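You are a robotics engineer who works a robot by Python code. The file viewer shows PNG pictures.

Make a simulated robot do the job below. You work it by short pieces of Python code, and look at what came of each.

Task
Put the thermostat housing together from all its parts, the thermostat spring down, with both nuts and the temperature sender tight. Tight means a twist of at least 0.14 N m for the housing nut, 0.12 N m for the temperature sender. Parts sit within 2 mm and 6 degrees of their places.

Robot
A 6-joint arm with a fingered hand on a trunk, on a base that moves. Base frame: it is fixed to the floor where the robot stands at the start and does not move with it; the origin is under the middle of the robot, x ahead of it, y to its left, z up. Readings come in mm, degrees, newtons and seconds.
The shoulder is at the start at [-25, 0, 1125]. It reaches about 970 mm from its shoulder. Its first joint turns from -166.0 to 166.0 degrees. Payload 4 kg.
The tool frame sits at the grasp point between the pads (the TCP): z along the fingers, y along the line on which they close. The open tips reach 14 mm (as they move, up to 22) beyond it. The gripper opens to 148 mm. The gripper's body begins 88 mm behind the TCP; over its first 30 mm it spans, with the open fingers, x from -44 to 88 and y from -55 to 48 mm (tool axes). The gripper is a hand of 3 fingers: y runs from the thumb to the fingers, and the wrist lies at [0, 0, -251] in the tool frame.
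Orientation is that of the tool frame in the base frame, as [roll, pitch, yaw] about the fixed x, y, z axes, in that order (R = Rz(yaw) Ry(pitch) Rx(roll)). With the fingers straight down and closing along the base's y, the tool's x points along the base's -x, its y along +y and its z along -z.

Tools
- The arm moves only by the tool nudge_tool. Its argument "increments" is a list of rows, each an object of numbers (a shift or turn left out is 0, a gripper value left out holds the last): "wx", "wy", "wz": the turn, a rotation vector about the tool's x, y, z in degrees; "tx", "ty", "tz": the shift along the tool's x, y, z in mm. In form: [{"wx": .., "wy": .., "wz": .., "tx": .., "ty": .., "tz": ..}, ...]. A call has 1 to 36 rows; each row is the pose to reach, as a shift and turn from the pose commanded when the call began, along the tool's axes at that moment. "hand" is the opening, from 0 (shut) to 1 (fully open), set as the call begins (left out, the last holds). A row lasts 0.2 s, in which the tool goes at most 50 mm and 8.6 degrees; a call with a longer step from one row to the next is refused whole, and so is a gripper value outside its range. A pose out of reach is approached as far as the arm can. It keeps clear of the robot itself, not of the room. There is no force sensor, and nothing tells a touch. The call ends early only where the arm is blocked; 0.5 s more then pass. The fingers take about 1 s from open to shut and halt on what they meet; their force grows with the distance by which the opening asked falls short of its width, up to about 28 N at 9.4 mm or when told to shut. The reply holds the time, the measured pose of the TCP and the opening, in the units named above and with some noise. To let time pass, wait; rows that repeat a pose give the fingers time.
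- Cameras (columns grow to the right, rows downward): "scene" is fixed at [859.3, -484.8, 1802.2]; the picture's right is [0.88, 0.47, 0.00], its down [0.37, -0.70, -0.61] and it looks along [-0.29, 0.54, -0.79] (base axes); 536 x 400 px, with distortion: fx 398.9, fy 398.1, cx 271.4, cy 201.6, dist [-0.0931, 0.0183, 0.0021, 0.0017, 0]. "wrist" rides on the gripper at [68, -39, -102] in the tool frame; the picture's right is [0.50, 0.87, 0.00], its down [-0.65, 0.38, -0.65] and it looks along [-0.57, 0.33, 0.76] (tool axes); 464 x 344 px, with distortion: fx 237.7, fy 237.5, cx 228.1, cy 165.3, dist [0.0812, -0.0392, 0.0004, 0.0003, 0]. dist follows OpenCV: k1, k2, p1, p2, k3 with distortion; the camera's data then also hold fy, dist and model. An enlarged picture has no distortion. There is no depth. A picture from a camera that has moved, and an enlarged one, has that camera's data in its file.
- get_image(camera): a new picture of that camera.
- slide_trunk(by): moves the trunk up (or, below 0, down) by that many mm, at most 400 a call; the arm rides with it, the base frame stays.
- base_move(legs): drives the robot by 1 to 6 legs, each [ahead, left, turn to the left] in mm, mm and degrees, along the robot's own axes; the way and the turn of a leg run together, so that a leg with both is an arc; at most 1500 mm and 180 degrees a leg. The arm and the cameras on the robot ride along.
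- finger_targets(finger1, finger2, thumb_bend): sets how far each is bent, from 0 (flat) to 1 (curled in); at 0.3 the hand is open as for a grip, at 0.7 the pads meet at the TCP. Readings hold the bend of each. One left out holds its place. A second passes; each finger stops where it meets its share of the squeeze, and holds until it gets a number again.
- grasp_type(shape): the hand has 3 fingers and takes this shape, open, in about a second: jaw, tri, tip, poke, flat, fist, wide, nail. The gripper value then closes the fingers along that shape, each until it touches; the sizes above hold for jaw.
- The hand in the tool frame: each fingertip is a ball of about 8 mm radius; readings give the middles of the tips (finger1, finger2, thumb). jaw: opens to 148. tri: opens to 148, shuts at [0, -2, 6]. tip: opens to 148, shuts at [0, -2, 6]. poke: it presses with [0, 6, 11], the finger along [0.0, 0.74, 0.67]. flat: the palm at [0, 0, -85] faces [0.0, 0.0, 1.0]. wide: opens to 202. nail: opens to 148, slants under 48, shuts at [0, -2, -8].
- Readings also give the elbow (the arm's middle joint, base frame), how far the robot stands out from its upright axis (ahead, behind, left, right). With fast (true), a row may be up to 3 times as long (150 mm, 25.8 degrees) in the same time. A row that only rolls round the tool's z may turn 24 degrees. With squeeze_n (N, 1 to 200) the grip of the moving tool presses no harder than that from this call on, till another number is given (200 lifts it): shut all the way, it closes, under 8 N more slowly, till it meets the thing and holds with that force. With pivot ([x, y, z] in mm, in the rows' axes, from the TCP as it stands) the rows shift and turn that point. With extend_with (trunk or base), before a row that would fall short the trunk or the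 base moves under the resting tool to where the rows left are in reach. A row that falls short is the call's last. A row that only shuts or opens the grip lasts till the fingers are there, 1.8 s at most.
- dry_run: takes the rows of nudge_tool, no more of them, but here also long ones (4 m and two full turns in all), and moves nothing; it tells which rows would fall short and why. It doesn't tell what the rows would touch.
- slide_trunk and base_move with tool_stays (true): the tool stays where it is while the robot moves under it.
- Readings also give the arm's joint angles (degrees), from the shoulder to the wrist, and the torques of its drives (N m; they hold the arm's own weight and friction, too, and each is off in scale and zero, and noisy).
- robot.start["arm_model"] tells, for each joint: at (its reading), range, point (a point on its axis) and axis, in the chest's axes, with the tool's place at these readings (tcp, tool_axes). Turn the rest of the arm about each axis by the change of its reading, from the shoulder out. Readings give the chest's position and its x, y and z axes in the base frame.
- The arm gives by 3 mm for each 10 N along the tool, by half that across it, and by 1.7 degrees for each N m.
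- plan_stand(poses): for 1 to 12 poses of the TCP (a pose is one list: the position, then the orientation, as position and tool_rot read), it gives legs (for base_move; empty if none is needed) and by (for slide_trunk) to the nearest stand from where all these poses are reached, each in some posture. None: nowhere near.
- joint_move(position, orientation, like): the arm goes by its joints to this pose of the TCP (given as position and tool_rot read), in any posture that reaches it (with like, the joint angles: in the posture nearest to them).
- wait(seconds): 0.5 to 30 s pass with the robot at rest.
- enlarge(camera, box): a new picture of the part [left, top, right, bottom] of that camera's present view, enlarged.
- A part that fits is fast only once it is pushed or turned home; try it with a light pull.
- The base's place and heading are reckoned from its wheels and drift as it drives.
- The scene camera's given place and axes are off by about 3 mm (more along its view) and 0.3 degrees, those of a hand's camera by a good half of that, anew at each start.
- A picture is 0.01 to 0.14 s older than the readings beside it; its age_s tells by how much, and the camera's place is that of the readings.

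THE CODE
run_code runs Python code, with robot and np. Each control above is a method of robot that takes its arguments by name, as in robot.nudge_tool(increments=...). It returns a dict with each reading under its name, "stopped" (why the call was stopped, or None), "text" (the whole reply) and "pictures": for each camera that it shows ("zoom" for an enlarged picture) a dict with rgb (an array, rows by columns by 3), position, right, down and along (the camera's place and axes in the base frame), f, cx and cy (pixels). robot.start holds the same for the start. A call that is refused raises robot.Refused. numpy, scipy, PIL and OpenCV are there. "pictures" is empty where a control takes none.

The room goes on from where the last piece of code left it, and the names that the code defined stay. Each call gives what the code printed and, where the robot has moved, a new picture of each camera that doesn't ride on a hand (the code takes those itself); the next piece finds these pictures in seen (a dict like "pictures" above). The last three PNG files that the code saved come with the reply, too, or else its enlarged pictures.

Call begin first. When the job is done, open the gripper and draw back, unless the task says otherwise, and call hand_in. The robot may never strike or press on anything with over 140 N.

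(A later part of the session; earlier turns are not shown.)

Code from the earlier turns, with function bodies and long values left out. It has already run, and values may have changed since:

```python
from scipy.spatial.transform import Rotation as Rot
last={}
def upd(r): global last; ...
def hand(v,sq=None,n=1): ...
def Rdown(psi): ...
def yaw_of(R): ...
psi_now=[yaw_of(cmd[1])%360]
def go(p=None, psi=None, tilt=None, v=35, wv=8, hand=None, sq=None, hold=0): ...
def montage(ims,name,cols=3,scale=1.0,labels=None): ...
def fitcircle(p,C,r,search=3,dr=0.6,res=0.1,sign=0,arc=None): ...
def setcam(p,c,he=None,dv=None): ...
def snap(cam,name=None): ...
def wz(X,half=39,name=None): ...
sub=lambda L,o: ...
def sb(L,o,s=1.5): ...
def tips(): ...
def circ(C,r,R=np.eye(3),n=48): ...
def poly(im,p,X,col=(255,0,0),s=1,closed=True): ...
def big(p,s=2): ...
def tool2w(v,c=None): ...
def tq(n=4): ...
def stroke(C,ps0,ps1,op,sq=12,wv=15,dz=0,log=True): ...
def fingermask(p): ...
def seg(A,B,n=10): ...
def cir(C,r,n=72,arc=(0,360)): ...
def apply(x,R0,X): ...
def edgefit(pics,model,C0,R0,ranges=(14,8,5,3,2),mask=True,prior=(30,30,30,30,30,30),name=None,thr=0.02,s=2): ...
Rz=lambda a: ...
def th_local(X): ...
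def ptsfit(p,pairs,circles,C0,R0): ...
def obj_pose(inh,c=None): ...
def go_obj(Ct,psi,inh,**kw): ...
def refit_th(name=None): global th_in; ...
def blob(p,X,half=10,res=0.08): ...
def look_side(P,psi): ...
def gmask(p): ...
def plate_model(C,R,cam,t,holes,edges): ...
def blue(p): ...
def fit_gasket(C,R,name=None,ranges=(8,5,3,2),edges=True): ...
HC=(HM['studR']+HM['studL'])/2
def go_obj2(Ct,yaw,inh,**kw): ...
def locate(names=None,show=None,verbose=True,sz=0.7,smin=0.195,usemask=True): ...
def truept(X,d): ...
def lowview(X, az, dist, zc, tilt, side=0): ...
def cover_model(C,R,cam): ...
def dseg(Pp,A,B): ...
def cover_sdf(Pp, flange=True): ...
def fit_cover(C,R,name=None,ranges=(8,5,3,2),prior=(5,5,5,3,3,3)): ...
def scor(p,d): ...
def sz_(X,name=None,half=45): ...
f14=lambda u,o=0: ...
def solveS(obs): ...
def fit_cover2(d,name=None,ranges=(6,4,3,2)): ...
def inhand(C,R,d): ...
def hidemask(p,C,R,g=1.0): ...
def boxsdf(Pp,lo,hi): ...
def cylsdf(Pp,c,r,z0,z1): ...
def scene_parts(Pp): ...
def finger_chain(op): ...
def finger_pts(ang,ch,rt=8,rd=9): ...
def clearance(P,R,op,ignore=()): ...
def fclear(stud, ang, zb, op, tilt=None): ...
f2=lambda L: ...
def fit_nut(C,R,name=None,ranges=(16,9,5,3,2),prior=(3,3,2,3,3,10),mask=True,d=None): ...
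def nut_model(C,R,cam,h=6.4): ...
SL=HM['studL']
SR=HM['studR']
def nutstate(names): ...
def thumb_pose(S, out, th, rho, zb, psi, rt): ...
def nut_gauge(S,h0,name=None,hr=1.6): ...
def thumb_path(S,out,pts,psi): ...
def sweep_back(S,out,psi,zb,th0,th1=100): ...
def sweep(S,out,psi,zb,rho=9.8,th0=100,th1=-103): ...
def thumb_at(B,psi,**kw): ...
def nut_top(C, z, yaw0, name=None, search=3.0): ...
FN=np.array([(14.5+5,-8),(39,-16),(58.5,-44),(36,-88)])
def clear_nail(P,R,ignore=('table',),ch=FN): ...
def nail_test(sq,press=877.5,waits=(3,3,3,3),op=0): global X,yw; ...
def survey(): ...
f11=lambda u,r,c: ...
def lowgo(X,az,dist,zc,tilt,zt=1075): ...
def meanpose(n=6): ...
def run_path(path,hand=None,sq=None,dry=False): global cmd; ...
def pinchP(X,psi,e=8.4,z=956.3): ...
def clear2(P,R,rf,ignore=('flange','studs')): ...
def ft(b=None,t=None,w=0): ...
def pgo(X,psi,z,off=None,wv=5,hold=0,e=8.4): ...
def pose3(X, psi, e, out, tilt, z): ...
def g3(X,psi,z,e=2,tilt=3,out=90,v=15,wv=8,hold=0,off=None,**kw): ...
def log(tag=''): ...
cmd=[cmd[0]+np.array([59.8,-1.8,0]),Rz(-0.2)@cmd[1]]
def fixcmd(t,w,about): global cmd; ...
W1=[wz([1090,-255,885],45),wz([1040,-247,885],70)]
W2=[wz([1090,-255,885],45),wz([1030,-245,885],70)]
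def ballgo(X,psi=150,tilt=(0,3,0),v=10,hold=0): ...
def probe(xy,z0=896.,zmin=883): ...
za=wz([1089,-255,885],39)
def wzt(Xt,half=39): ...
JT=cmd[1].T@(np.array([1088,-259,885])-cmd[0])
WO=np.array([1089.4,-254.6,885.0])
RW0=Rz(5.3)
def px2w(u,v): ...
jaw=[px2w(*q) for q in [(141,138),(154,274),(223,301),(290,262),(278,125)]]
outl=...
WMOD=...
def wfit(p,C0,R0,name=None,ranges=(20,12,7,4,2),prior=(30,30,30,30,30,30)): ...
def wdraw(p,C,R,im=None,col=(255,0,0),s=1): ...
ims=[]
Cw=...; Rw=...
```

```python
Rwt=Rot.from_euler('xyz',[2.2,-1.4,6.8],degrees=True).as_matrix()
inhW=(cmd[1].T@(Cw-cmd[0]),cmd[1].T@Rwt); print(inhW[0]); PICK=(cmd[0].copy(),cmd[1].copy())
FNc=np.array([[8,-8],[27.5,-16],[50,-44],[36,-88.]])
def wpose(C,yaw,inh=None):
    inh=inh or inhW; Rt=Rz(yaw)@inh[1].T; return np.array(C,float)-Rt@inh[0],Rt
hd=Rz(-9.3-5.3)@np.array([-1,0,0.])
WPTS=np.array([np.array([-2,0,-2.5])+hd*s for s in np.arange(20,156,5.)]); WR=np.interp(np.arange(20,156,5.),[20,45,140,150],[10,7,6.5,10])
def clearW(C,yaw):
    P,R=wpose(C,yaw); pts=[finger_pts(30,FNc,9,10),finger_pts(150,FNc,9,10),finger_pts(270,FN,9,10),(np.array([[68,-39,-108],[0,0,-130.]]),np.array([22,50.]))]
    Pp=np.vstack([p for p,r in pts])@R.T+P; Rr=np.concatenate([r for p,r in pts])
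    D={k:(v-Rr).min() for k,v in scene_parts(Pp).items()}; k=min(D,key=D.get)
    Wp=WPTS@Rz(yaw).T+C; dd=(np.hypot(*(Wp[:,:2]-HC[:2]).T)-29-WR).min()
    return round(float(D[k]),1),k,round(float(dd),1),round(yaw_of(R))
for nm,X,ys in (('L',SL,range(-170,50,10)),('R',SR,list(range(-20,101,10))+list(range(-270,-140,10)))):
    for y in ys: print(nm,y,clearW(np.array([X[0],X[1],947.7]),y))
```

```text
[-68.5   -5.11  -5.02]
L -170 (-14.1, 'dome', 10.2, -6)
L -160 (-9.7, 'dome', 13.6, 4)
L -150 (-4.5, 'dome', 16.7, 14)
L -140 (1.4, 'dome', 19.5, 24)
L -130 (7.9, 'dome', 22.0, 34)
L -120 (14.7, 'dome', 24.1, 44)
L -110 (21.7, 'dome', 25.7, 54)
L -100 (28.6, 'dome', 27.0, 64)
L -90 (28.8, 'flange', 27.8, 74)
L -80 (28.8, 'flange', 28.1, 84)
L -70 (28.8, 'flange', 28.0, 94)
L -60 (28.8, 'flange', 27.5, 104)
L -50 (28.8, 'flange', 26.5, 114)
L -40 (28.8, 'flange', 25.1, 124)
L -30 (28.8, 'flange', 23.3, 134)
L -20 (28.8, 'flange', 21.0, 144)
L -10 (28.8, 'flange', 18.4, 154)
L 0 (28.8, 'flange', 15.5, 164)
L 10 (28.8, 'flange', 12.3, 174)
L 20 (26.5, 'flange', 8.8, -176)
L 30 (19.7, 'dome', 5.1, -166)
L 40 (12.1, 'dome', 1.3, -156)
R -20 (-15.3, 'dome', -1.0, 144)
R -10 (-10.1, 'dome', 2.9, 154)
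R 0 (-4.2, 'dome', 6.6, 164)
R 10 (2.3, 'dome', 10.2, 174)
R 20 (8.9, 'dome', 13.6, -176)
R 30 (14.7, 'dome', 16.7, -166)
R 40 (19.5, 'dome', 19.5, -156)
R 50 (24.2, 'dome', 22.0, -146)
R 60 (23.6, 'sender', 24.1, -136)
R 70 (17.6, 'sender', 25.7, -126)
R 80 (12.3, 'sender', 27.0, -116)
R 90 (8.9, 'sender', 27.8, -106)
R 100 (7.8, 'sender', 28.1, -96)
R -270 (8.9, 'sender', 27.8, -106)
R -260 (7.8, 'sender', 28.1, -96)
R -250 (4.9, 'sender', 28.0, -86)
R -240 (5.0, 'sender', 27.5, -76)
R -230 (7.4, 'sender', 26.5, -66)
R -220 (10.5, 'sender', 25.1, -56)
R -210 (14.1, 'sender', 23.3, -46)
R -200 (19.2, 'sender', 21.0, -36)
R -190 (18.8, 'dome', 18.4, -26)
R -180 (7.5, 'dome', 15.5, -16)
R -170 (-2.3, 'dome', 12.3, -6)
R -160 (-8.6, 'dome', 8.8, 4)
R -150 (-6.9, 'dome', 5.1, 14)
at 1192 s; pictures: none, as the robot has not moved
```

```python
go([1022,-240,925],170.7,v=10)
go([950,40,935],170.7,v=18)
p=wzt(JT,45); C_,R_=obj_pose(inhW); C1,R1,q=wfit(p,C_,R_); print(C1-C_,Rot.from_matrix(R1).as_euler('xyz',degrees=True),q)
go([770,70,965],170.7,v=18)
OFF=np.zeros(3)
def wgo(X,y,back,dz,side=0,**kw):
    u=Rz(y)[:,0]; n=Rz(y)[:,1]
    return go_obj2(np.array([X[0],X[1],947.7+dz])-back*u+side*n+OFF,y,inhW,**kw)
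wgo(SL,-53,70,20,v=12,wv=5)
wgo(SL,-53,24,10,v=10,hold=2); log()
p=wz((obj_pose(inhW)[0]+SL)/2,60); C_,R_=obj_pose(inhW); C1,R1,q=wfit(p,C_,R_); print(C1-C_,Rot.from_matrix(R1).as_euler('xyz',degrees=True),q)
im=wdraw(p,C1,R1)
d=locate(['studL','bNL','bFL','bNR','studR','bFR'],smin=0.25)
g,im2=nut_gauge(SL,-3.9,None,0.4); print(g)
montage([im,im2,snap('wrist')],'a.png',3); sz_(SL,'b.png',50);
```

```text
[ 1.82  0.18 -1.27] [ 3.86 -2.57  7.21] (90, 0.27)
 t 1204.6 psi 110.9 z 953.3 err [-2.8 -1.4 -0.5] tq [ -2.78 -16.05  -5.65  -0.22   0.14  -0.03] r [ 8.6  8.5 18.7] tz [-7.5 -8.6 -7.6]
[ 1.93 -2.11 -2.06] [  2.02  -1.45 -50.99] (90, 0.3)
   studL [2.17 0.53 0.  ] 0.23 False
   bNL [-4.4  -2.12  0.  ] -171.92 False
   bFL [0. 0. 0.] 0 False
   bNR [0. 0. 0.] 0 False
   bFR [0. 0. 0.] 0 False
no landmarks
{'yaw': np.float64(7.0), 'h': np.float64(-3.8), 'sc': 0.26, 'off': array([2.19, 0.53]), 'ss': np.float64(0.23)}
at 1205 s; pictures: scene, a.png, b.png
```

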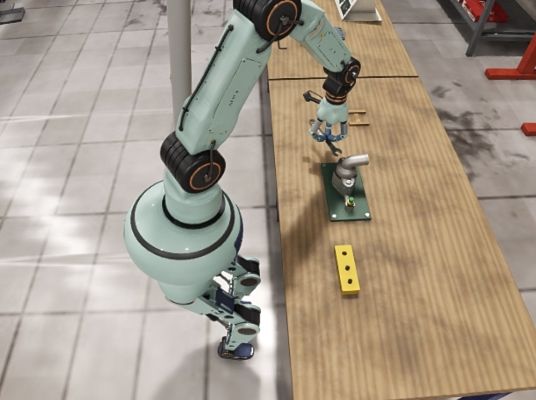

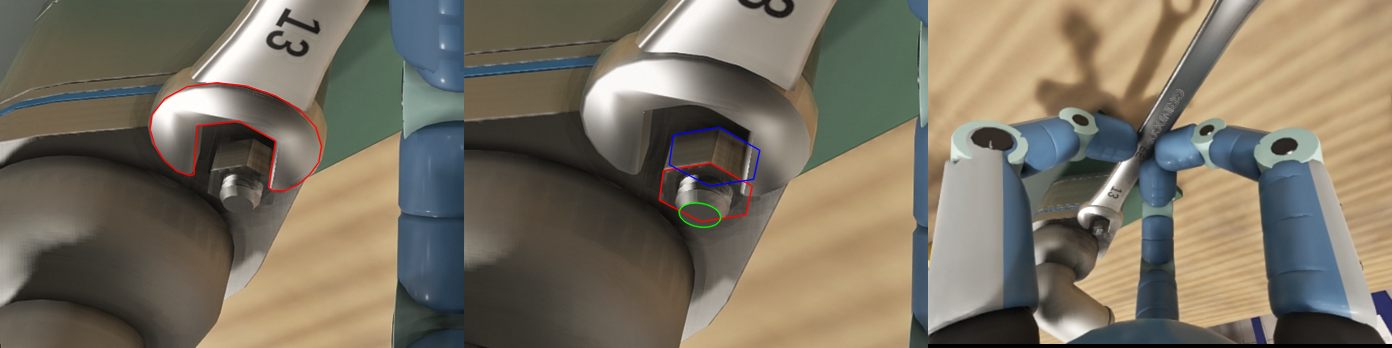

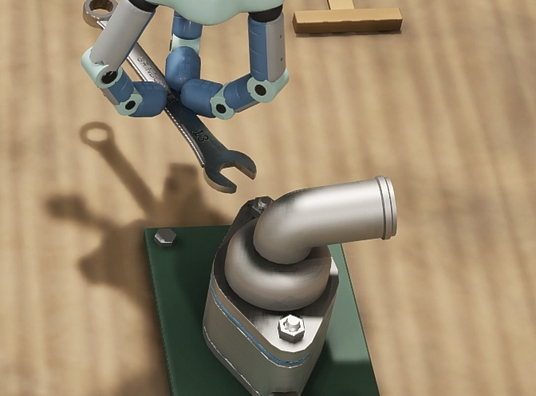

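```python
def wlook(X,name=None,off0=(0,0),prior=(3,3,3,1.5,1.5,3),stud=True):
    C_,R_=obj_pose(inhW)
    p=wz((C_+X)/2,45); s=sz_((C_+X)/2,None,45)
    d=np.zeros(6); d[:2]=off0; Y=None
    if stud:
        Y,rr,ss,v=fitcircle(p,X-d[:3],2.98,2.5,0.15,0.06); d[:3]=X-Y
    pc=setcam(p,p['cmd'],None,d)
    C1,R1,q=edgefit([pc,s],WMOD,C_+d[:3],R_,ranges=(12,7,4,2.5,2),mask=False,prior=prior)
    e=Rot.from_matrix(R1).as_euler('xyz',degrees=True); loc=Rz(e[2]).T@(C1-X)
    print('hand off',d[:2].round(2),'jaw-cmdjaw',(C1-C_-d[:3]).round(2),'jaw rel stud (along,left)',loc[:2].round(2),'z',C1[2].round(2),'rpy',e.round(1),q)
    a=wdraw(pc,C1,R1,s=2); poly(a,pc,circ(X,3),(0,255,0),2)
    b=wdraw(s,C1,R1,s=3)
    for S_ in (SL,SR): poly(b,s,circ(S_,3),(0,255,0),3)
    b=b[600-348:600+348,804-464:804+464]
    if name: montage([a,b],name,2,0.8)
    return C1,R1,d
C1,R1,d=wlook(SL,'a.png',(-2,-0.5))
```

```text
hand off [-2.18 -0.51] jaw-cmdjaw [0.25 0.4  0.13] jaw rel stud (along,left) [-25.09  -1.31] z 957.83 rpy [  1.8  -0.3 -52.3] (175, 0.31)
at 1205 s; pictures: a.png
```

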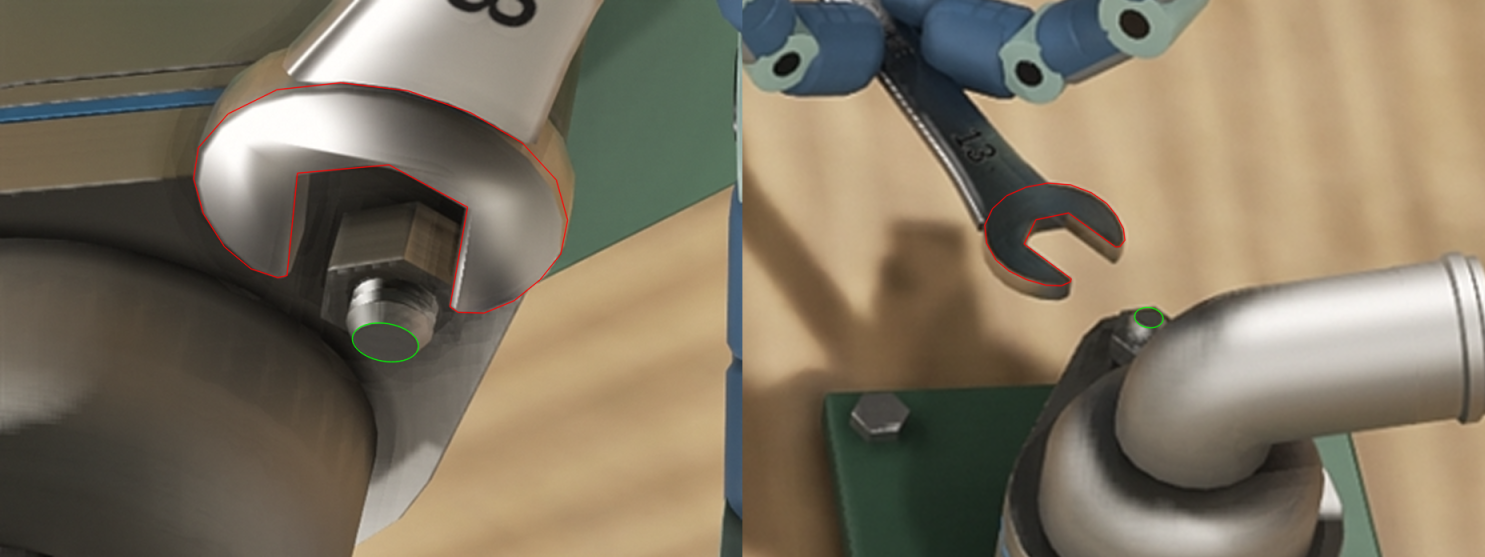

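```python
OFF=np.array([1.93,0.11,0])
wgo(SL,-53.5,20,4,v=6,hold=0); log()
wgo(SL,-53.5,19,0.8,v=6,hold=1); log()
C1,R1,d=wlook(SL,'a.png',d[:2])
```

```text
t 1205.5 psi 110.4 z 947.3 err [-4.1 -0.8  0.7] tq [ -1.81 -16.45  -5.33  -0.18   0.02  -0.11] r [ 8.6  8.5 18.7] tz [-7.5 -8.6 -7.6]
 t 1206.1 psi 110.4 z 944.1 err [-2.9 -0.6 -0.3] tq [ -2.1  -16.37  -5.53  -0.14   0.14  -0.08] r [ 8.6  8.5 18.7] tz [-7.5 -8.6 -7.6]
hand off [-1.95 -0.25] jaw-cmdjaw [0.12 0.59 0.28] jaw rel stud (along,left) [-19.3   0.5] z 948.78 rpy [  1.7  -0.1 -53.1] (175, 0.37)
at 1206 s; pictures: scene, a.png
```

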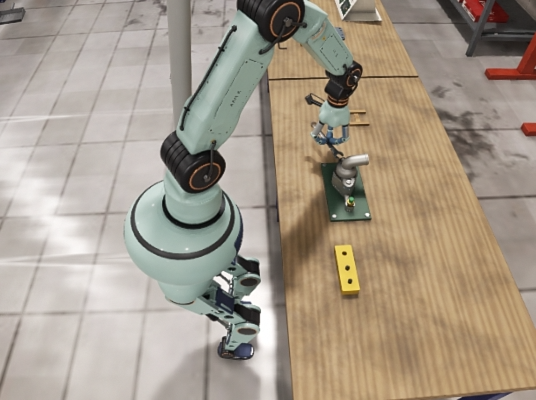

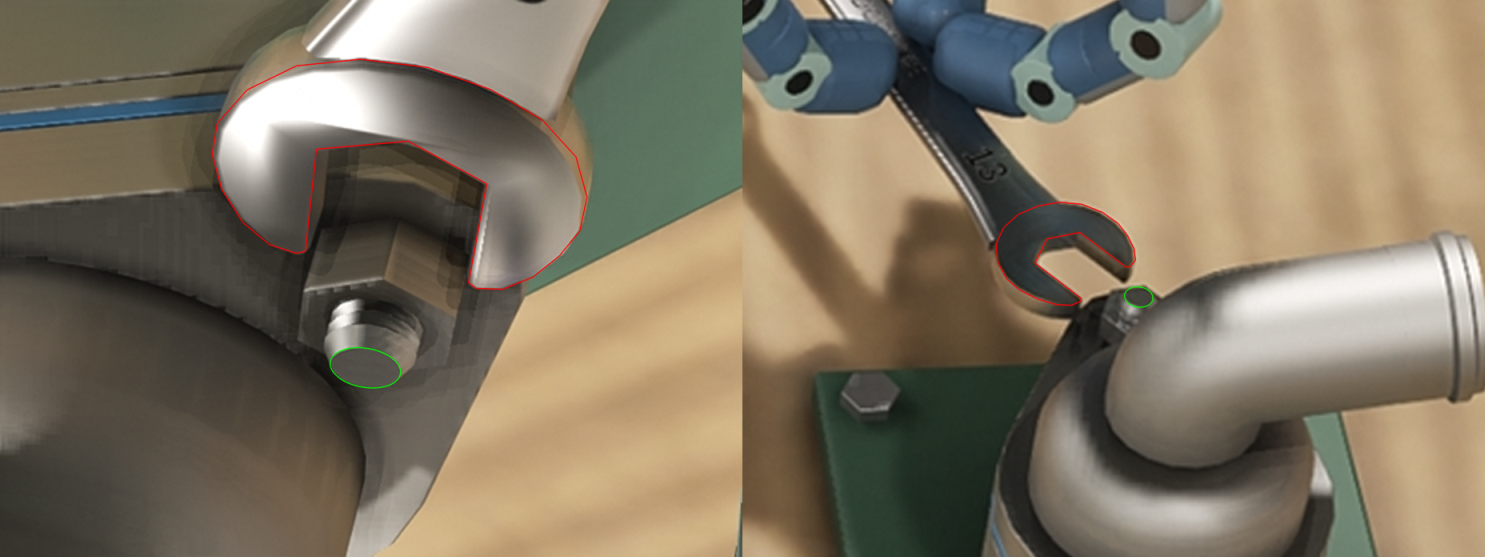

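```python
def slidein(X,y,backs,dz=0.3,name='a.png'):
    global OFF,d
    for bk in backs:
        wgo(X,y,bk,dz,v=3,hold=1); log('back %.1f'%bk)
        C1,R1,d=wlook(X,name,d[:2]); loc=Rz(y).T@(C1-X)
        if -loc[0]-bk>2.0: print('lagging'); return False
        if bk>11: OFF=OFF-Rz(y)[:,1]*(loc[1]-0.22)*0.8
    return True
slidein(SL,-53.5,(15,12.5,9,5,2))
```

```text
back 15.0 t 1206.9 psi 110.4 z 943.6 err [-3.5 -0.9 -0.4] tq [ -2.57 -16.06  -5.5   -0.25   0.14  -0.02] r [ 5.5  6.1 17.6] tz [-9.1 -8.5 -7.4]
hand off [-2.81  0.72] jaw-cmdjaw [-1.07 -1.14  0.65] jaw rel stud (along,left) [-15.82  -2.44] z 948.65 rpy [  6.   -0.6 -56. ] (169, 0.38)
back 12.5 t 1207.6 psi 110.4 z 943.6 err [-3.8  1.3 -1.9] tq [ -0.6  -16.33  -5.19  -0.78   0.16  -0.04] r [ 5.6  5.7 18.3] tz [-7.8 -9.7 -7.3]
hand off [-3.14  2.05] jaw-cmdjaw [-1.28 -0.47  0.86] jaw rel stud (along,left) [-15.31   1.09] z 948.86 rpy [  4.8  -4.4 -51.7] (167, 0.51)
lagging
at 1208 s; pictures: scene, a.png
```

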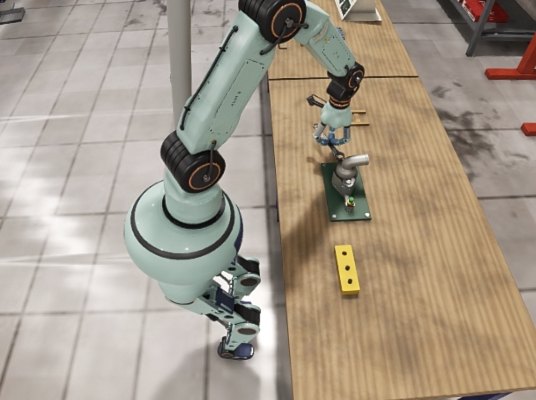

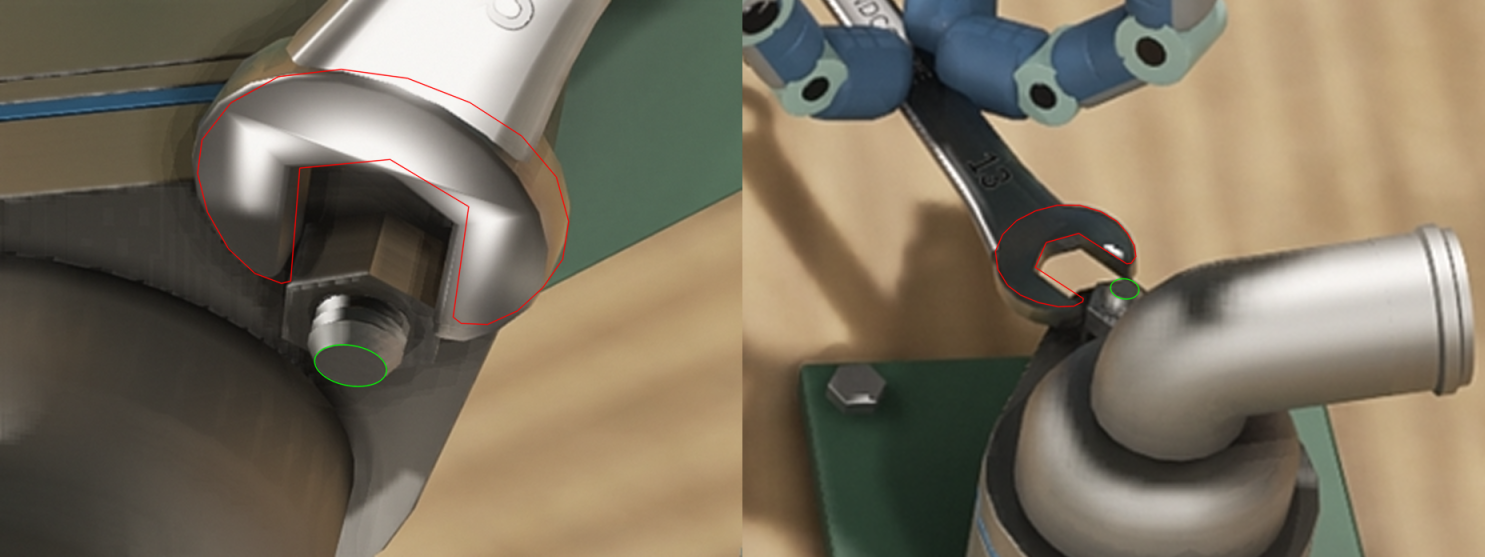

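```python
C_,R_=obj_pose(inhW); p=wz((C_+SL)/2,45); s=sz_((C_+SL)/2,None,45); pc=setcam(p,p['cmd'],None,d)
best=[]
for rl in (-25,-15,-5,5):
    R0=Rot.from_euler('xyz',[rl,0,-54],degrees=True).as_matrix()
    C1,R1,q=edgefit([pc,s],WMOD,C_+d[:3]+[-1,0,-1],R0,ranges=(16,12,7,4,2.5,2),mask=False,prior=(5,5,5,20,5,8)); best.append((q[1],C1,R1)); print(rl,C1,Rot.from_matrix(R1).as_euler('xyz',degrees=True),q)
_,C1,R1=min(best,key=lambda b:b[0])
montage([wdraw(pc,C1,R1),wdraw(s,C1,R1),wzt([0,-8,-4],70),snap('wrist')],'a.png',2,1.4)
print(last['fingertips'],last['opening'])
```

```text
-25 [729.23 -34.52 946.28] [-21.11  -4.21 -58.62] (142, 0.66)
-15 [729.5  -36.05 946.55] [ -4.22   3.18 -49.07] (153, 0.29)
-5 [728.9  -36.22 949.3 ] [ 10.94  -4.34 -54.36] (175, 0.27)
5 [730.01 -35.94 946.2 ] [ 10.67   7.01 -54.59] (162, 0.58)
[[5.1, 2.3, -7.8], [-5.0, 2.7, -9.7], [0.0, -18.3, -7.3]] 6.2
at 1208 s; pictures: a.png
```

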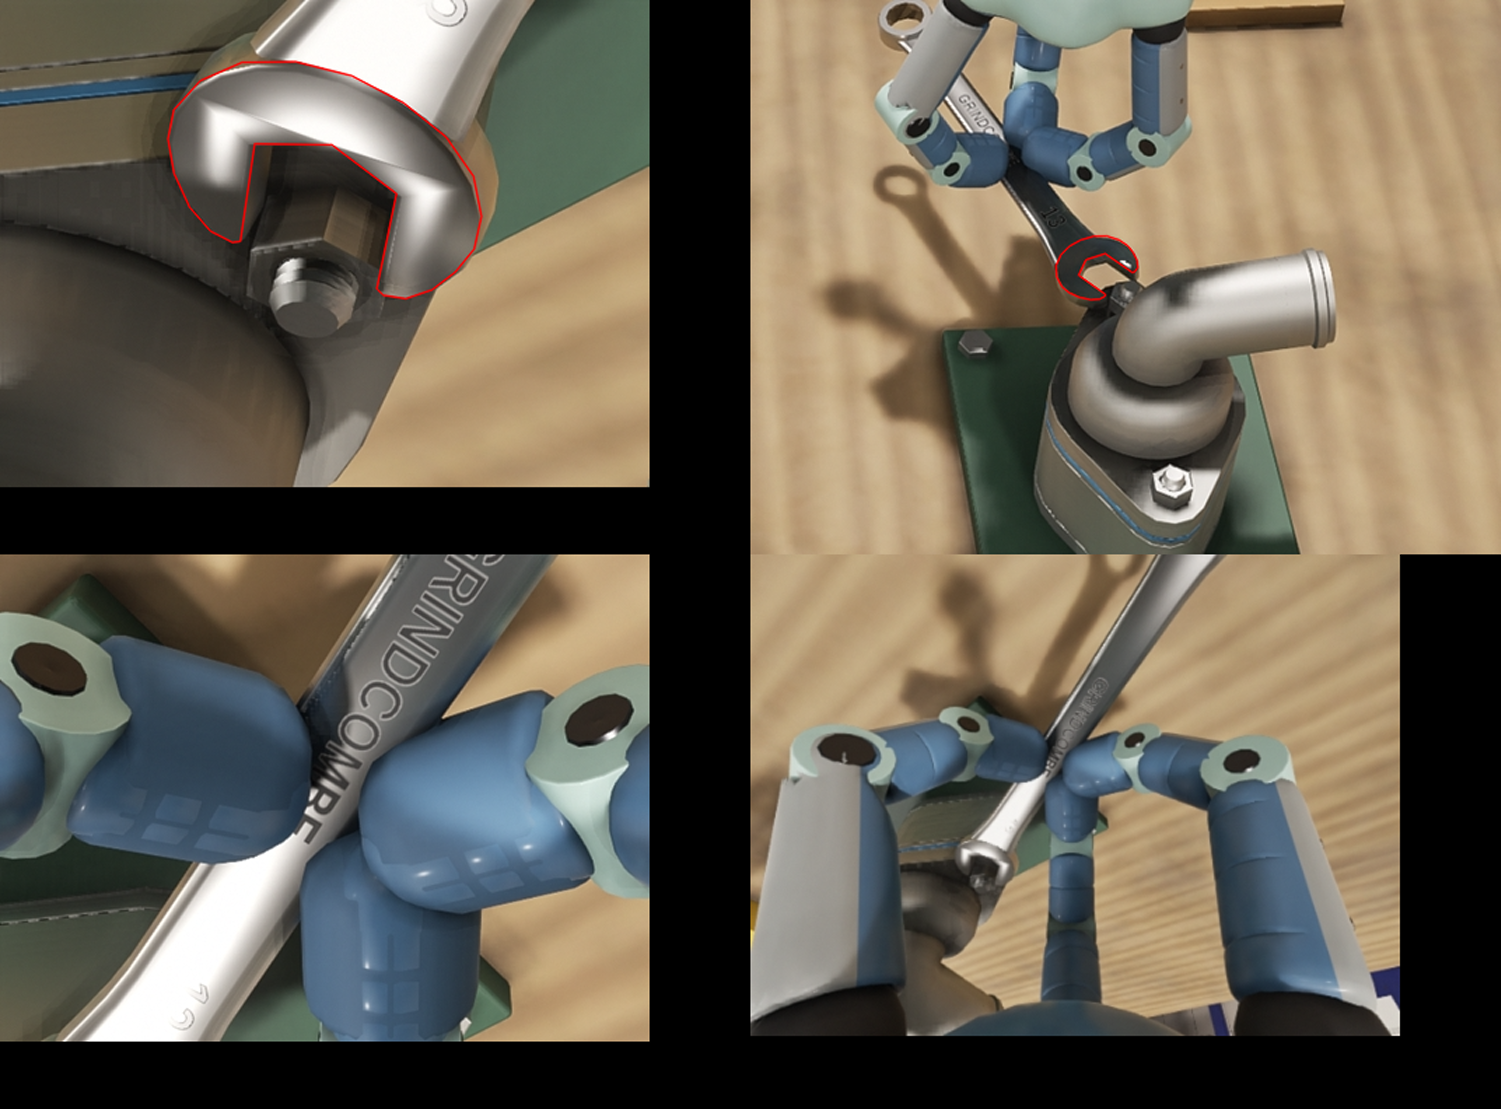

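```python
wgo(SL,-53.5,17,1.5,v=3); log(); wgo(SL,-53.5,30,6,v=5,hold=1); log()
def wfull(X,d,name='a.png',rolls=(-15,-5,5,15,25)):
    C_,R_=obj_pose(inhW); y=Rot.from_matrix(R_).as_euler('xyz',degrees=True)[2]
    p=wz(C_,45); s=sz_(C_,None,45); pc=setcam(p,p['cmd'],None,d); best=[]
    for rl in rolls:
        R0=Rot.from_euler('xyz',[rl,0,y],degrees=True).as_matrix()
        C1,R1,q=edgefit([pc,s],WMOD,C_+d[:3],R0,ranges=(20,14,9,6,4,2.5,2),mask=False,prior=(5,5,5,20,5,8)); best.append((q[1]/q[0]**2,C1,R1)); print(rl,C1-C_-d[:3],Rot.from_matrix(R1).as_euler('xyz',degrees=True),q)
    _,C1,R1=min(best,key=lambda b:b[0])
    montage([wdraw(pc,C1,R1),wdraw(s,C1,R1),wzt([0,-8,-4],70),snap('wrist')],name,2,1.4)
    return C1,R1
d=np.array([-2.0,0,0,0,0,0]); C1,R1=wfull(SL,d); print(last['fingertips'])
```

```text
t 1208.2 psi 110.4 z 944.8 err [-1.9  0.6 -3.2] tq [ -2.33 -15.93  -5.63  -0.19   0.13  -0.06] r [ 5.6  5.7 17.8] tz [-7.8 -9.7 -8.2]
 t 1209.5 psi 110.4 z 949.3 err [-2.4 -0.7 -1.4] tq [ -2.17 -15.47  -5.66  -0.11   0.08  -0.08] r [ 4.6  4.  15. ] tz [-7.9 -9.4 -6.8]
-15 [-0.3   0.27 -0.42] [ -9.14  11.21 -51.92] (123, 0.49)
-5 [-0.1   0.1  -0.17] [ -8.49   8.64 -53.13] (128, 0.54)
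5 [-1.43 -1.96 -1.7 ] [ 23.05   1.37 -56.06] (161, 0.68)
15 [-2.16 -1.63 -1.96] [ 21.85   3.62 -56.18] (165, 0.72)
25 [-1.64 -1.97 -0.6 ] [ 30.5   -1.52 -56.05] (167, 0.72)
[[4.3, 1.6, -7.9], [-3.3, 2.2, -9.4], [-0.3, -15.0, -6.8]]
at 1209 s; pictures: scene, a.png
```

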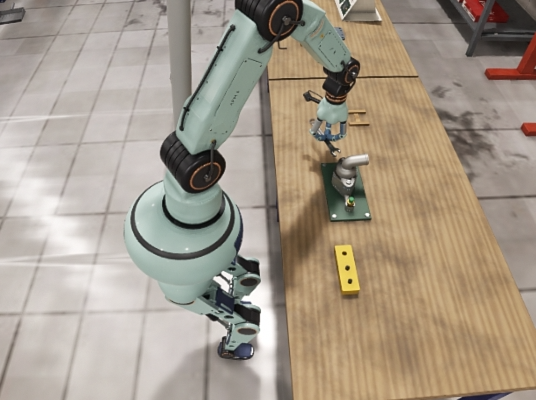

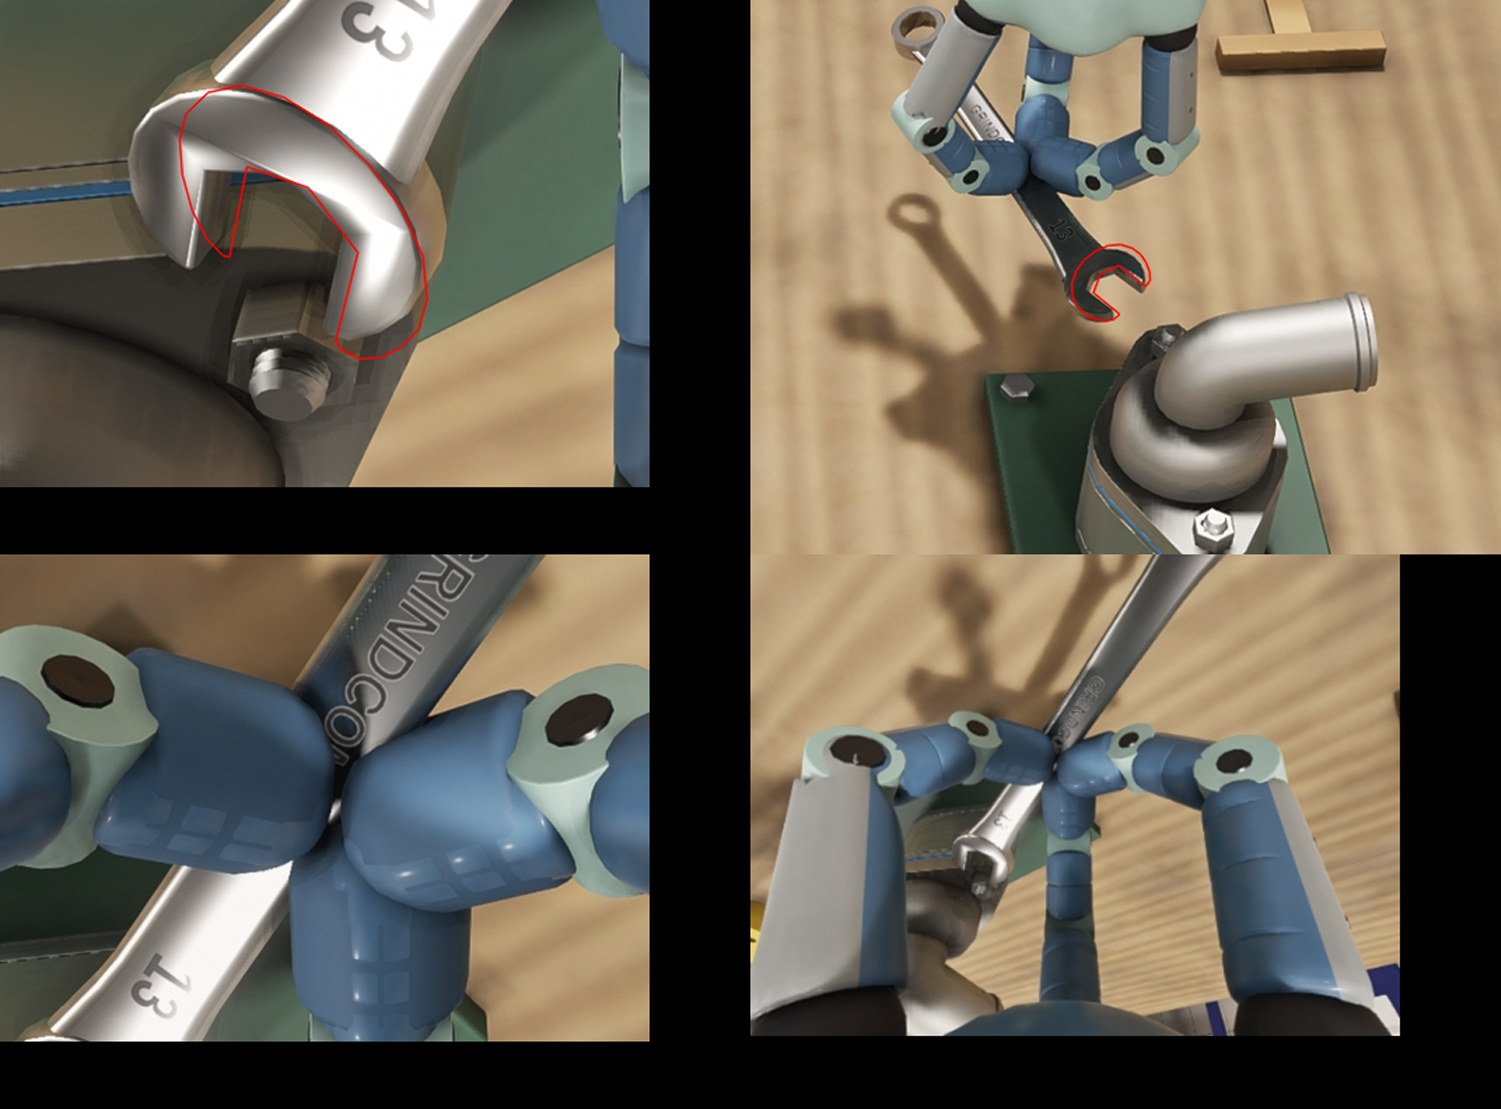

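```python
u=Rz(-53.5)[:,0]; P0,R0_=cmd[0].copy(),cmd[1].copy(); Rv=Rdown(psi_now[0])
path=[(P0-u*18+[0,0,-8],R0_),(P0-u*40+[0,0,-28],Rv),(P0-u*52+[0,0,-48],Rv),(P0-u*55+[0,0,-58],Rv),(P0-u*55+[0,0,-63],Rv),(P0-u*55+[0,0,-66],Rv),(P0-u*55+[0,0,-68.5],Rv)]
run_path(path,None,7); log(); print(last['opening'])
montage([wzt(JT,60),snap('wrist'),sz_(cmd[0],None,50)],'a.png',3)
```

```text
t 1211.3 psi 110.4 z 880.8 err [-2.  -2.6 -1.3] tq [ -2.73 -15.01  -3.73  -0.19  -0.19  -0.04] r [ 4.6  4.4 11.5] tz [-7.9 -7.8 -9.5]
1.1
at 1211 s; pictures: scene, a.png
```

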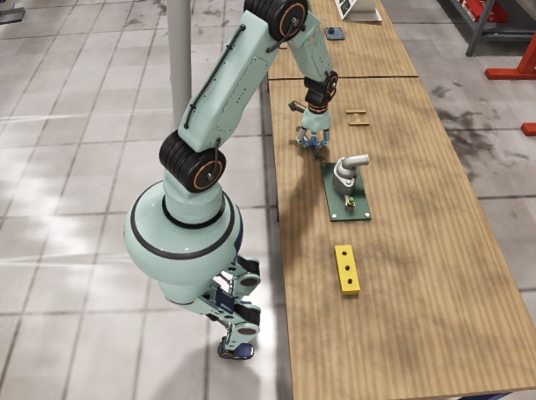

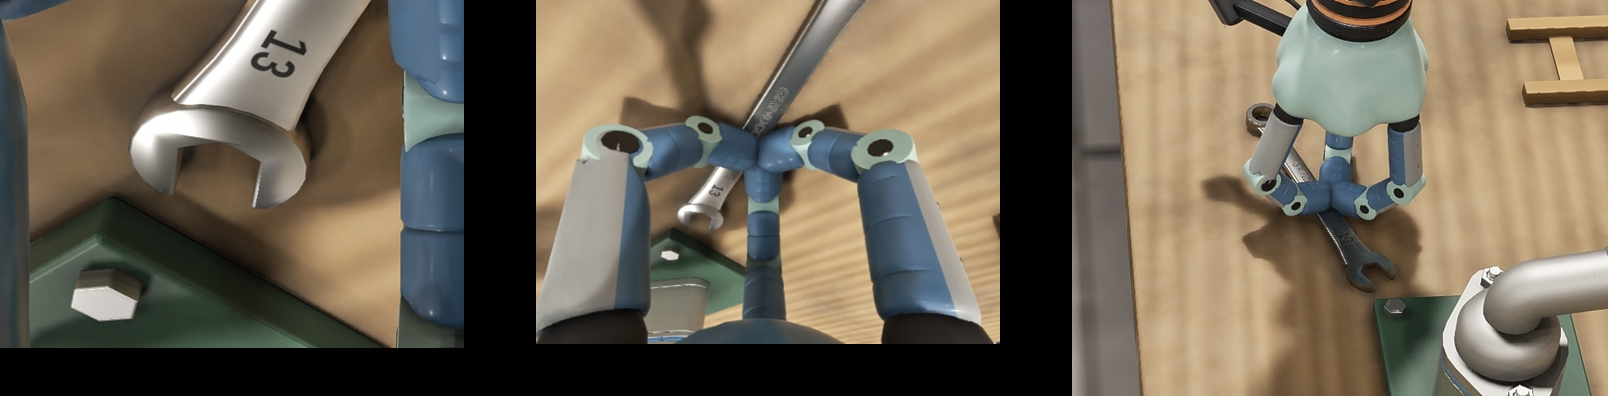

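```python
go(cmd[0]+[0,0,4],psi_now[0],v=4); hand(38/148,200,3); go(cmd[0]+[0,0,30],psi_now[0],v=10,hold=1); log()
Cg=np.array([cmd[0][0],cmd[0][1],885.])+Rdown(psi_now[0])@np.array([-68.5,-7,0])
p=wz(Cg,60); s=sz_(Cg,None,45); full=snap('wrist')
best=[]
for dx,dy in ((0,0),(4,0),(-4,0),(0,4),(0,-4)):
    C1,R1,q=edgefit([p],WMOD,Cg+[dx,dy,0],Rz(-54),ranges=(20,14,9,6,4,2.5,2),mask=False,prior=(9,9,.05,.5,.5,8)); best.append((q[1]/q[0]**2,C1,R1)); print(C1,Rot.from_matrix(R1).as_euler('xyz',degrees=True),q)
_,CT,RTW=min(best,key=lambda b:b[0])
montage([wdraw(p,CT,RTW),wdraw(s,CT,RTW),full],'a.png',3)
```

```text
t 1214.6 psi 110.4 z 914.8 err [-3.3 -1.7 -0.5] tq [ -2.52 -15.24  -5.25  -0.13   0.12  -0.07] r [26.1 27.8 26.8] tz [-8.4 -8.3 -7.7]
[686.96  18.3  885.  ] [  1.18  -1.04 -54.13] (90, 0.26)
[692.02  22.56 885.  ] [-21.44  -1.77 -80.36] (74, 0.31)
[686.95  18.3  885.  ] [  1.25  -1.09 -54.05] (90, 0.26)
[685.27  27.38 885.  ] [ -7.28  18.44 -23.41] (62, 0.4)
[686.95  18.3  885.  ] [  1.25  -1.09 -54.11] (90, 0.27)
at 1215 s; pictures: scene, a.png
```

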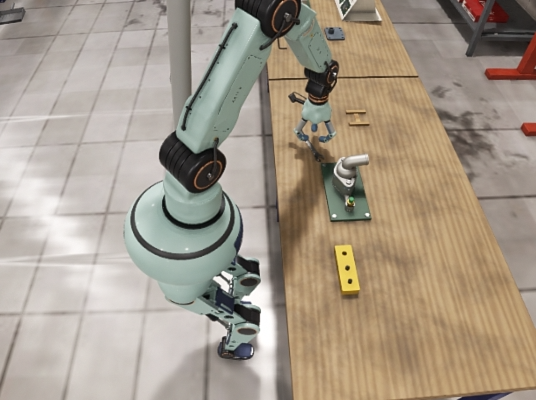

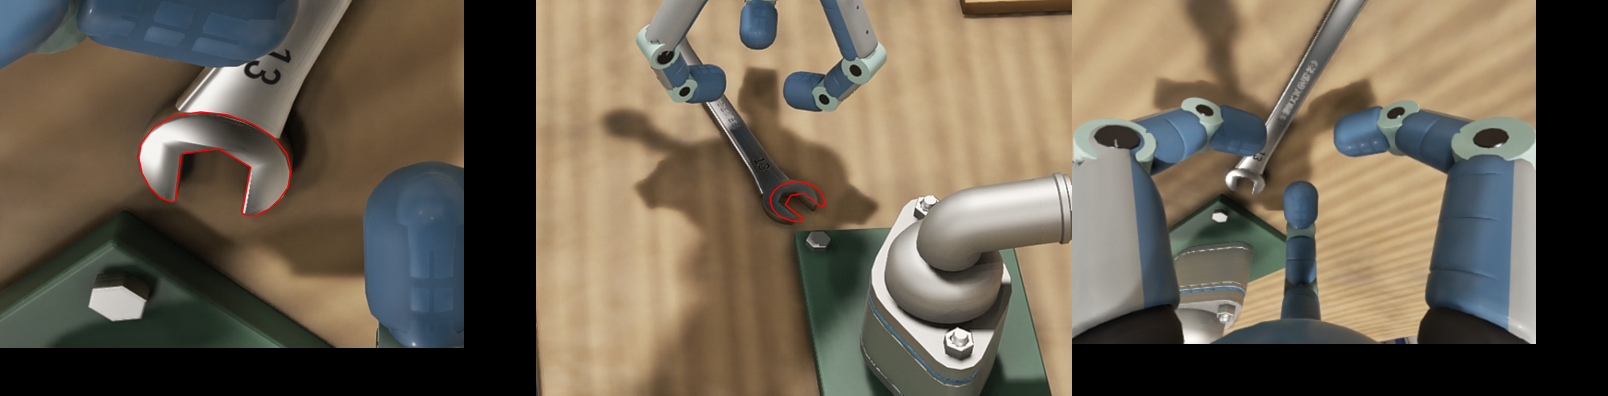

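```python
def wpick(CT,yaw,yh=-5.5,along=0):
    ps=yaw+165.4; ps+=360*round((psi_now[0]-ps)/360); G=CT+Rz(yaw)@np.array([-66.2,16.1,0])+along*Rdown(ps)[:,0]; P=G-yh*Rdown(ps)[:,1]
    go([P[0],P[1],895],ps,v=10); go([P[0],P[1],885],ps,v=8,hold=1); log(); b=np.array(last['joint torques'])
    go([P[0],P[1],883],ps,hold=1); log(); b=(b+last['joint torques'])/2
    for z in (881.5,880.5,879.5,878.5,877.5):
        go([P[0],P[1],z],ps,hold=1); log(); T=np.array(last['joint torques'])-b
        if T[1]+T[3]>1.4: break
    return P
P=wpick(CT,-54.1)
za=wzt([0,-6,-4],70)
hand(13/148,8,1); log('closed'); print(last['opening'])
for i in range(2): upd(robot.wait(seconds=0.5)); log(); print(last['opening'])
montage([za,wzt([0,-6,-4],70),wzt(JT,45)],'a.png',3)
```

```text
t 1216.5 psi 111.3 z 885.0 err [-1.2 -1.4 -0.7] tq [ -2.79 -16.32  -4.07  -0.24  -0.03  -0.06] r [26.1 27.8 26.8] tz [-8.4 -8.3 -7.7]
 t 1217.0 psi 111.3 z 883.0 err [-3.3 -0.5 -0.3] tq [ -2.66 -16.25  -4.56  -0.2   -0.05  -0.04] r [26.1 27.8 26.8] tz [-8.4 -8.3 -7.7]
 t 1217.5 psi 111.3 z 881.5 err [-3.3 -1.7 -1.4] tq [ -2.37 -16.53  -4.44  -0.15   0.05  -0.04] r [26.1 27.8 26.8] tz [-8.4 -8.3 -7.7]
 t 1218.0 psi 111.3 z 880.5 err [-2.8 -1.9 -1.3] tq [ -2.57 -16.16  -4.33  -0.17  -0.03  -0.03] r [26.1 27.8 26.8] tz [-8.4 -8.3 -7.7]
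 t 1218.5 psi 111.3 z 879.5 err [-3.1 -1.   0.5] tq [ -2.06 -15.83  -3.55  -0.21   0.02  -0.09] r [26.1 27.  26.8] tz [-8.4 -7.6 -7.7]
 t 1219.2 psi 111.3 z 878.5 err [-3.1 -1.2  1.2] tq [ -2.23 -14.06  -3.37  -0.07   0.04  -0.08] r [26.1 27.  26.8] tz [-8.4 -7.6 -7.7]
closed t 1219.9 psi 111.3 z 878.5 err [-3.  -0.6  0. ] tq [ -2.16 -15.54  -3.93  -0.24   0.12   0.01] r [17.8 17.7 17.9] tz [-11.1 -10.3  -9.6]
23.0
 t 1220.4 psi 111.3 z 878.5 err [-3.  -0.7 -0.2] tq [ -2.46 -15.6   -3.73  -0.16   0.12  -0.08] r [16.2 14.3 17.9] tz [ -9.7 -10.1  -9.6]
20.3
 t 1220.9 psi 111.3 z 878.5 err [-3.1 -0.8  0. ] tq [ -2.63 -14.98  -3.68  -0.14   0.07  -0.07] r [14.8 14.3 16.2] tz [-10.7 -10.1  -9.8]
19.5
at 1221 s; pictures: scene, a.png
```

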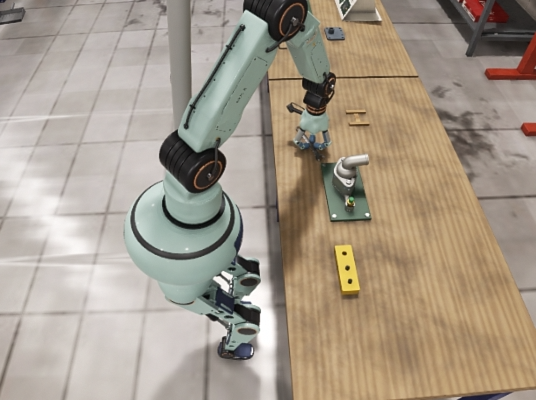

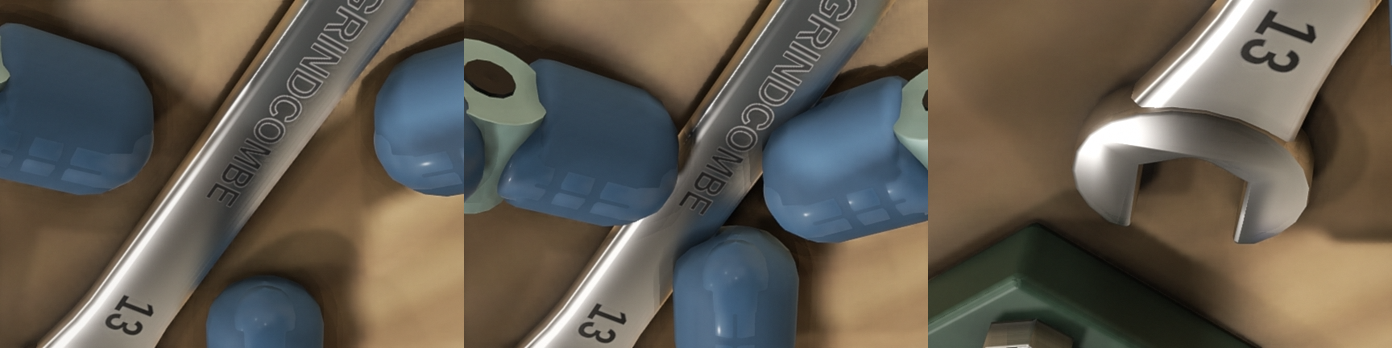

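```python
go(cmd[0]+[0,0,8],psi_now[0],v=8,hold=1); log('lift'); print(last['opening'])
def winh(d=None,C0=None,R0=None,ranges=(20,14,9,6,4,2.5,2),prior=(5,5,5,8,3,8)):
    C_,R_=obj_pose(inhW); C0=C_ if C0 is None else C0; R0=R_ if R0 is None else R0
    p=wz(C0,45); C1,R1,q=edgefit([p],WMOD,C0,R0,ranges=ranges,mask=False,prior=prior)
    print(last['time_s'],'inh',(cmd[1].T@(C1-cmd[0])).round(2),'rpy',Rot.from_matrix(R1).as_euler('xyz',degrees=True).round(1),q,tips().round(1))
    return C1,R1,wdraw(p,C1,R1)
ims=[]
C1,R1,im=winh(); ims.append(im)
for i in range(2):
    go(cmd[0]+[0,8,3],psi_now[0]); go(cmd[0]+[0,-8,-3],psi_now[0]); upd(robot.wait(seconds=2))
    C1,R1,im=winh(None,C1,R1); ims.append(im)
ims.append(wzt([0,-6,-4],70)); montage(ims,'a.png',2); sz_(cmd[0],'b.png',45);
```

```text
lift t 1221.8 psi 111.3 z 886.5 err [-2.9  0.  -1.2] tq [ -2.44 -16.44  -4.73  -0.14   0.09  -0.11] r [12.7 11.7 17.4] tz [-10.9 -10.4  -7.6]
15.2
1221.8 inh [-70.19  -4.98  -4.35] rpy [  6.   -9.4 -31.7] (62, 0.55) [ 12.7 -10.9  11.7 -10.4  17.4  -7.6]
1225.2 inh [-67.47  -4.96  -5.45] rpy [  8.7  -9.8 -34.2] (69, 0.41) [13.5 -8.6 12.5 -9.3 16.3 -7.1]
1228.5 inh [-67.4   -3.22  -5.49] rpy [ 21.2  -6.8 -53.3] (88, 0.42) [13.5 -8.6 12.5 -9.3 16.3 -7.1]
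at 1228 s; pictures: scene, a.png, b.png
```

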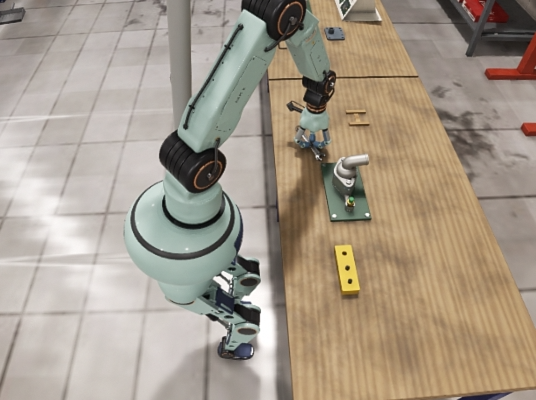

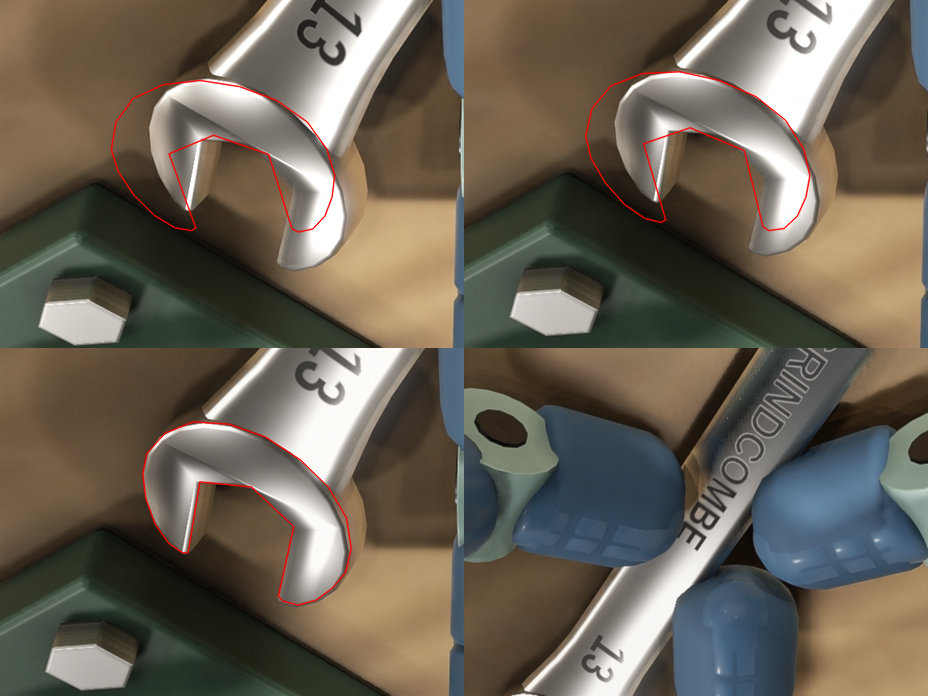

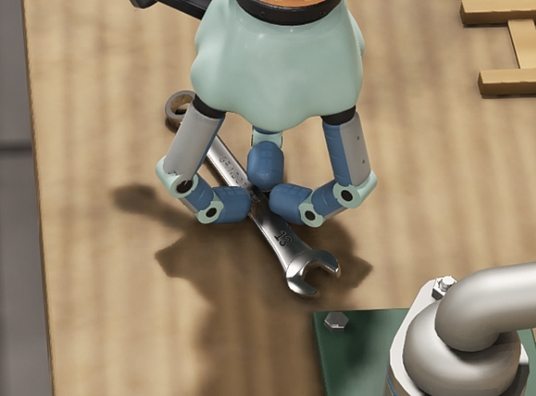

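```python
Rcur=R1.copy(); Ccur=C1.copy()
inh_lvl=(cmd[1].T@(Ccur-cmd[0]),cmd[1].T@Rz(-53.3))
go(cmd[0]+[0,6,20],psi_now[0],v=8)
go_obj2([737,-11,912],-75.4,inh_lvl,v=12,wv=5,hold=1); log()
Cx,Rx=obj_pose(inh_lvl); C1,R1,im=winh(None,Cx,Rz(-75.4+53.3)@Rcur)
s=sz_(Cx,None,45); poly_=big(s,1)
montage([im,wdraw(s,C1+[-2.5,-1,0],R1),snap('wrist')],'a.png',3)
```

```text
t 1231.3 psi 89.2 z 906.5 err [-1.4 -2.9 -0.4] tq [ -2.7  -17.99  -4.96  -0.25  -0.01  -0.02] r [13.5 13.3 16.5] tz [-8.6 -9.7 -7.6]
1231.3 inh [-65.24  -4.11  -7.48] rpy [ 24.5  -7.5 -76. ] (90, 0.43) [13.5 -8.6 13.3 -9.7 16.5 -7.6]
at 1231 s; pictures: scene, a.png
```

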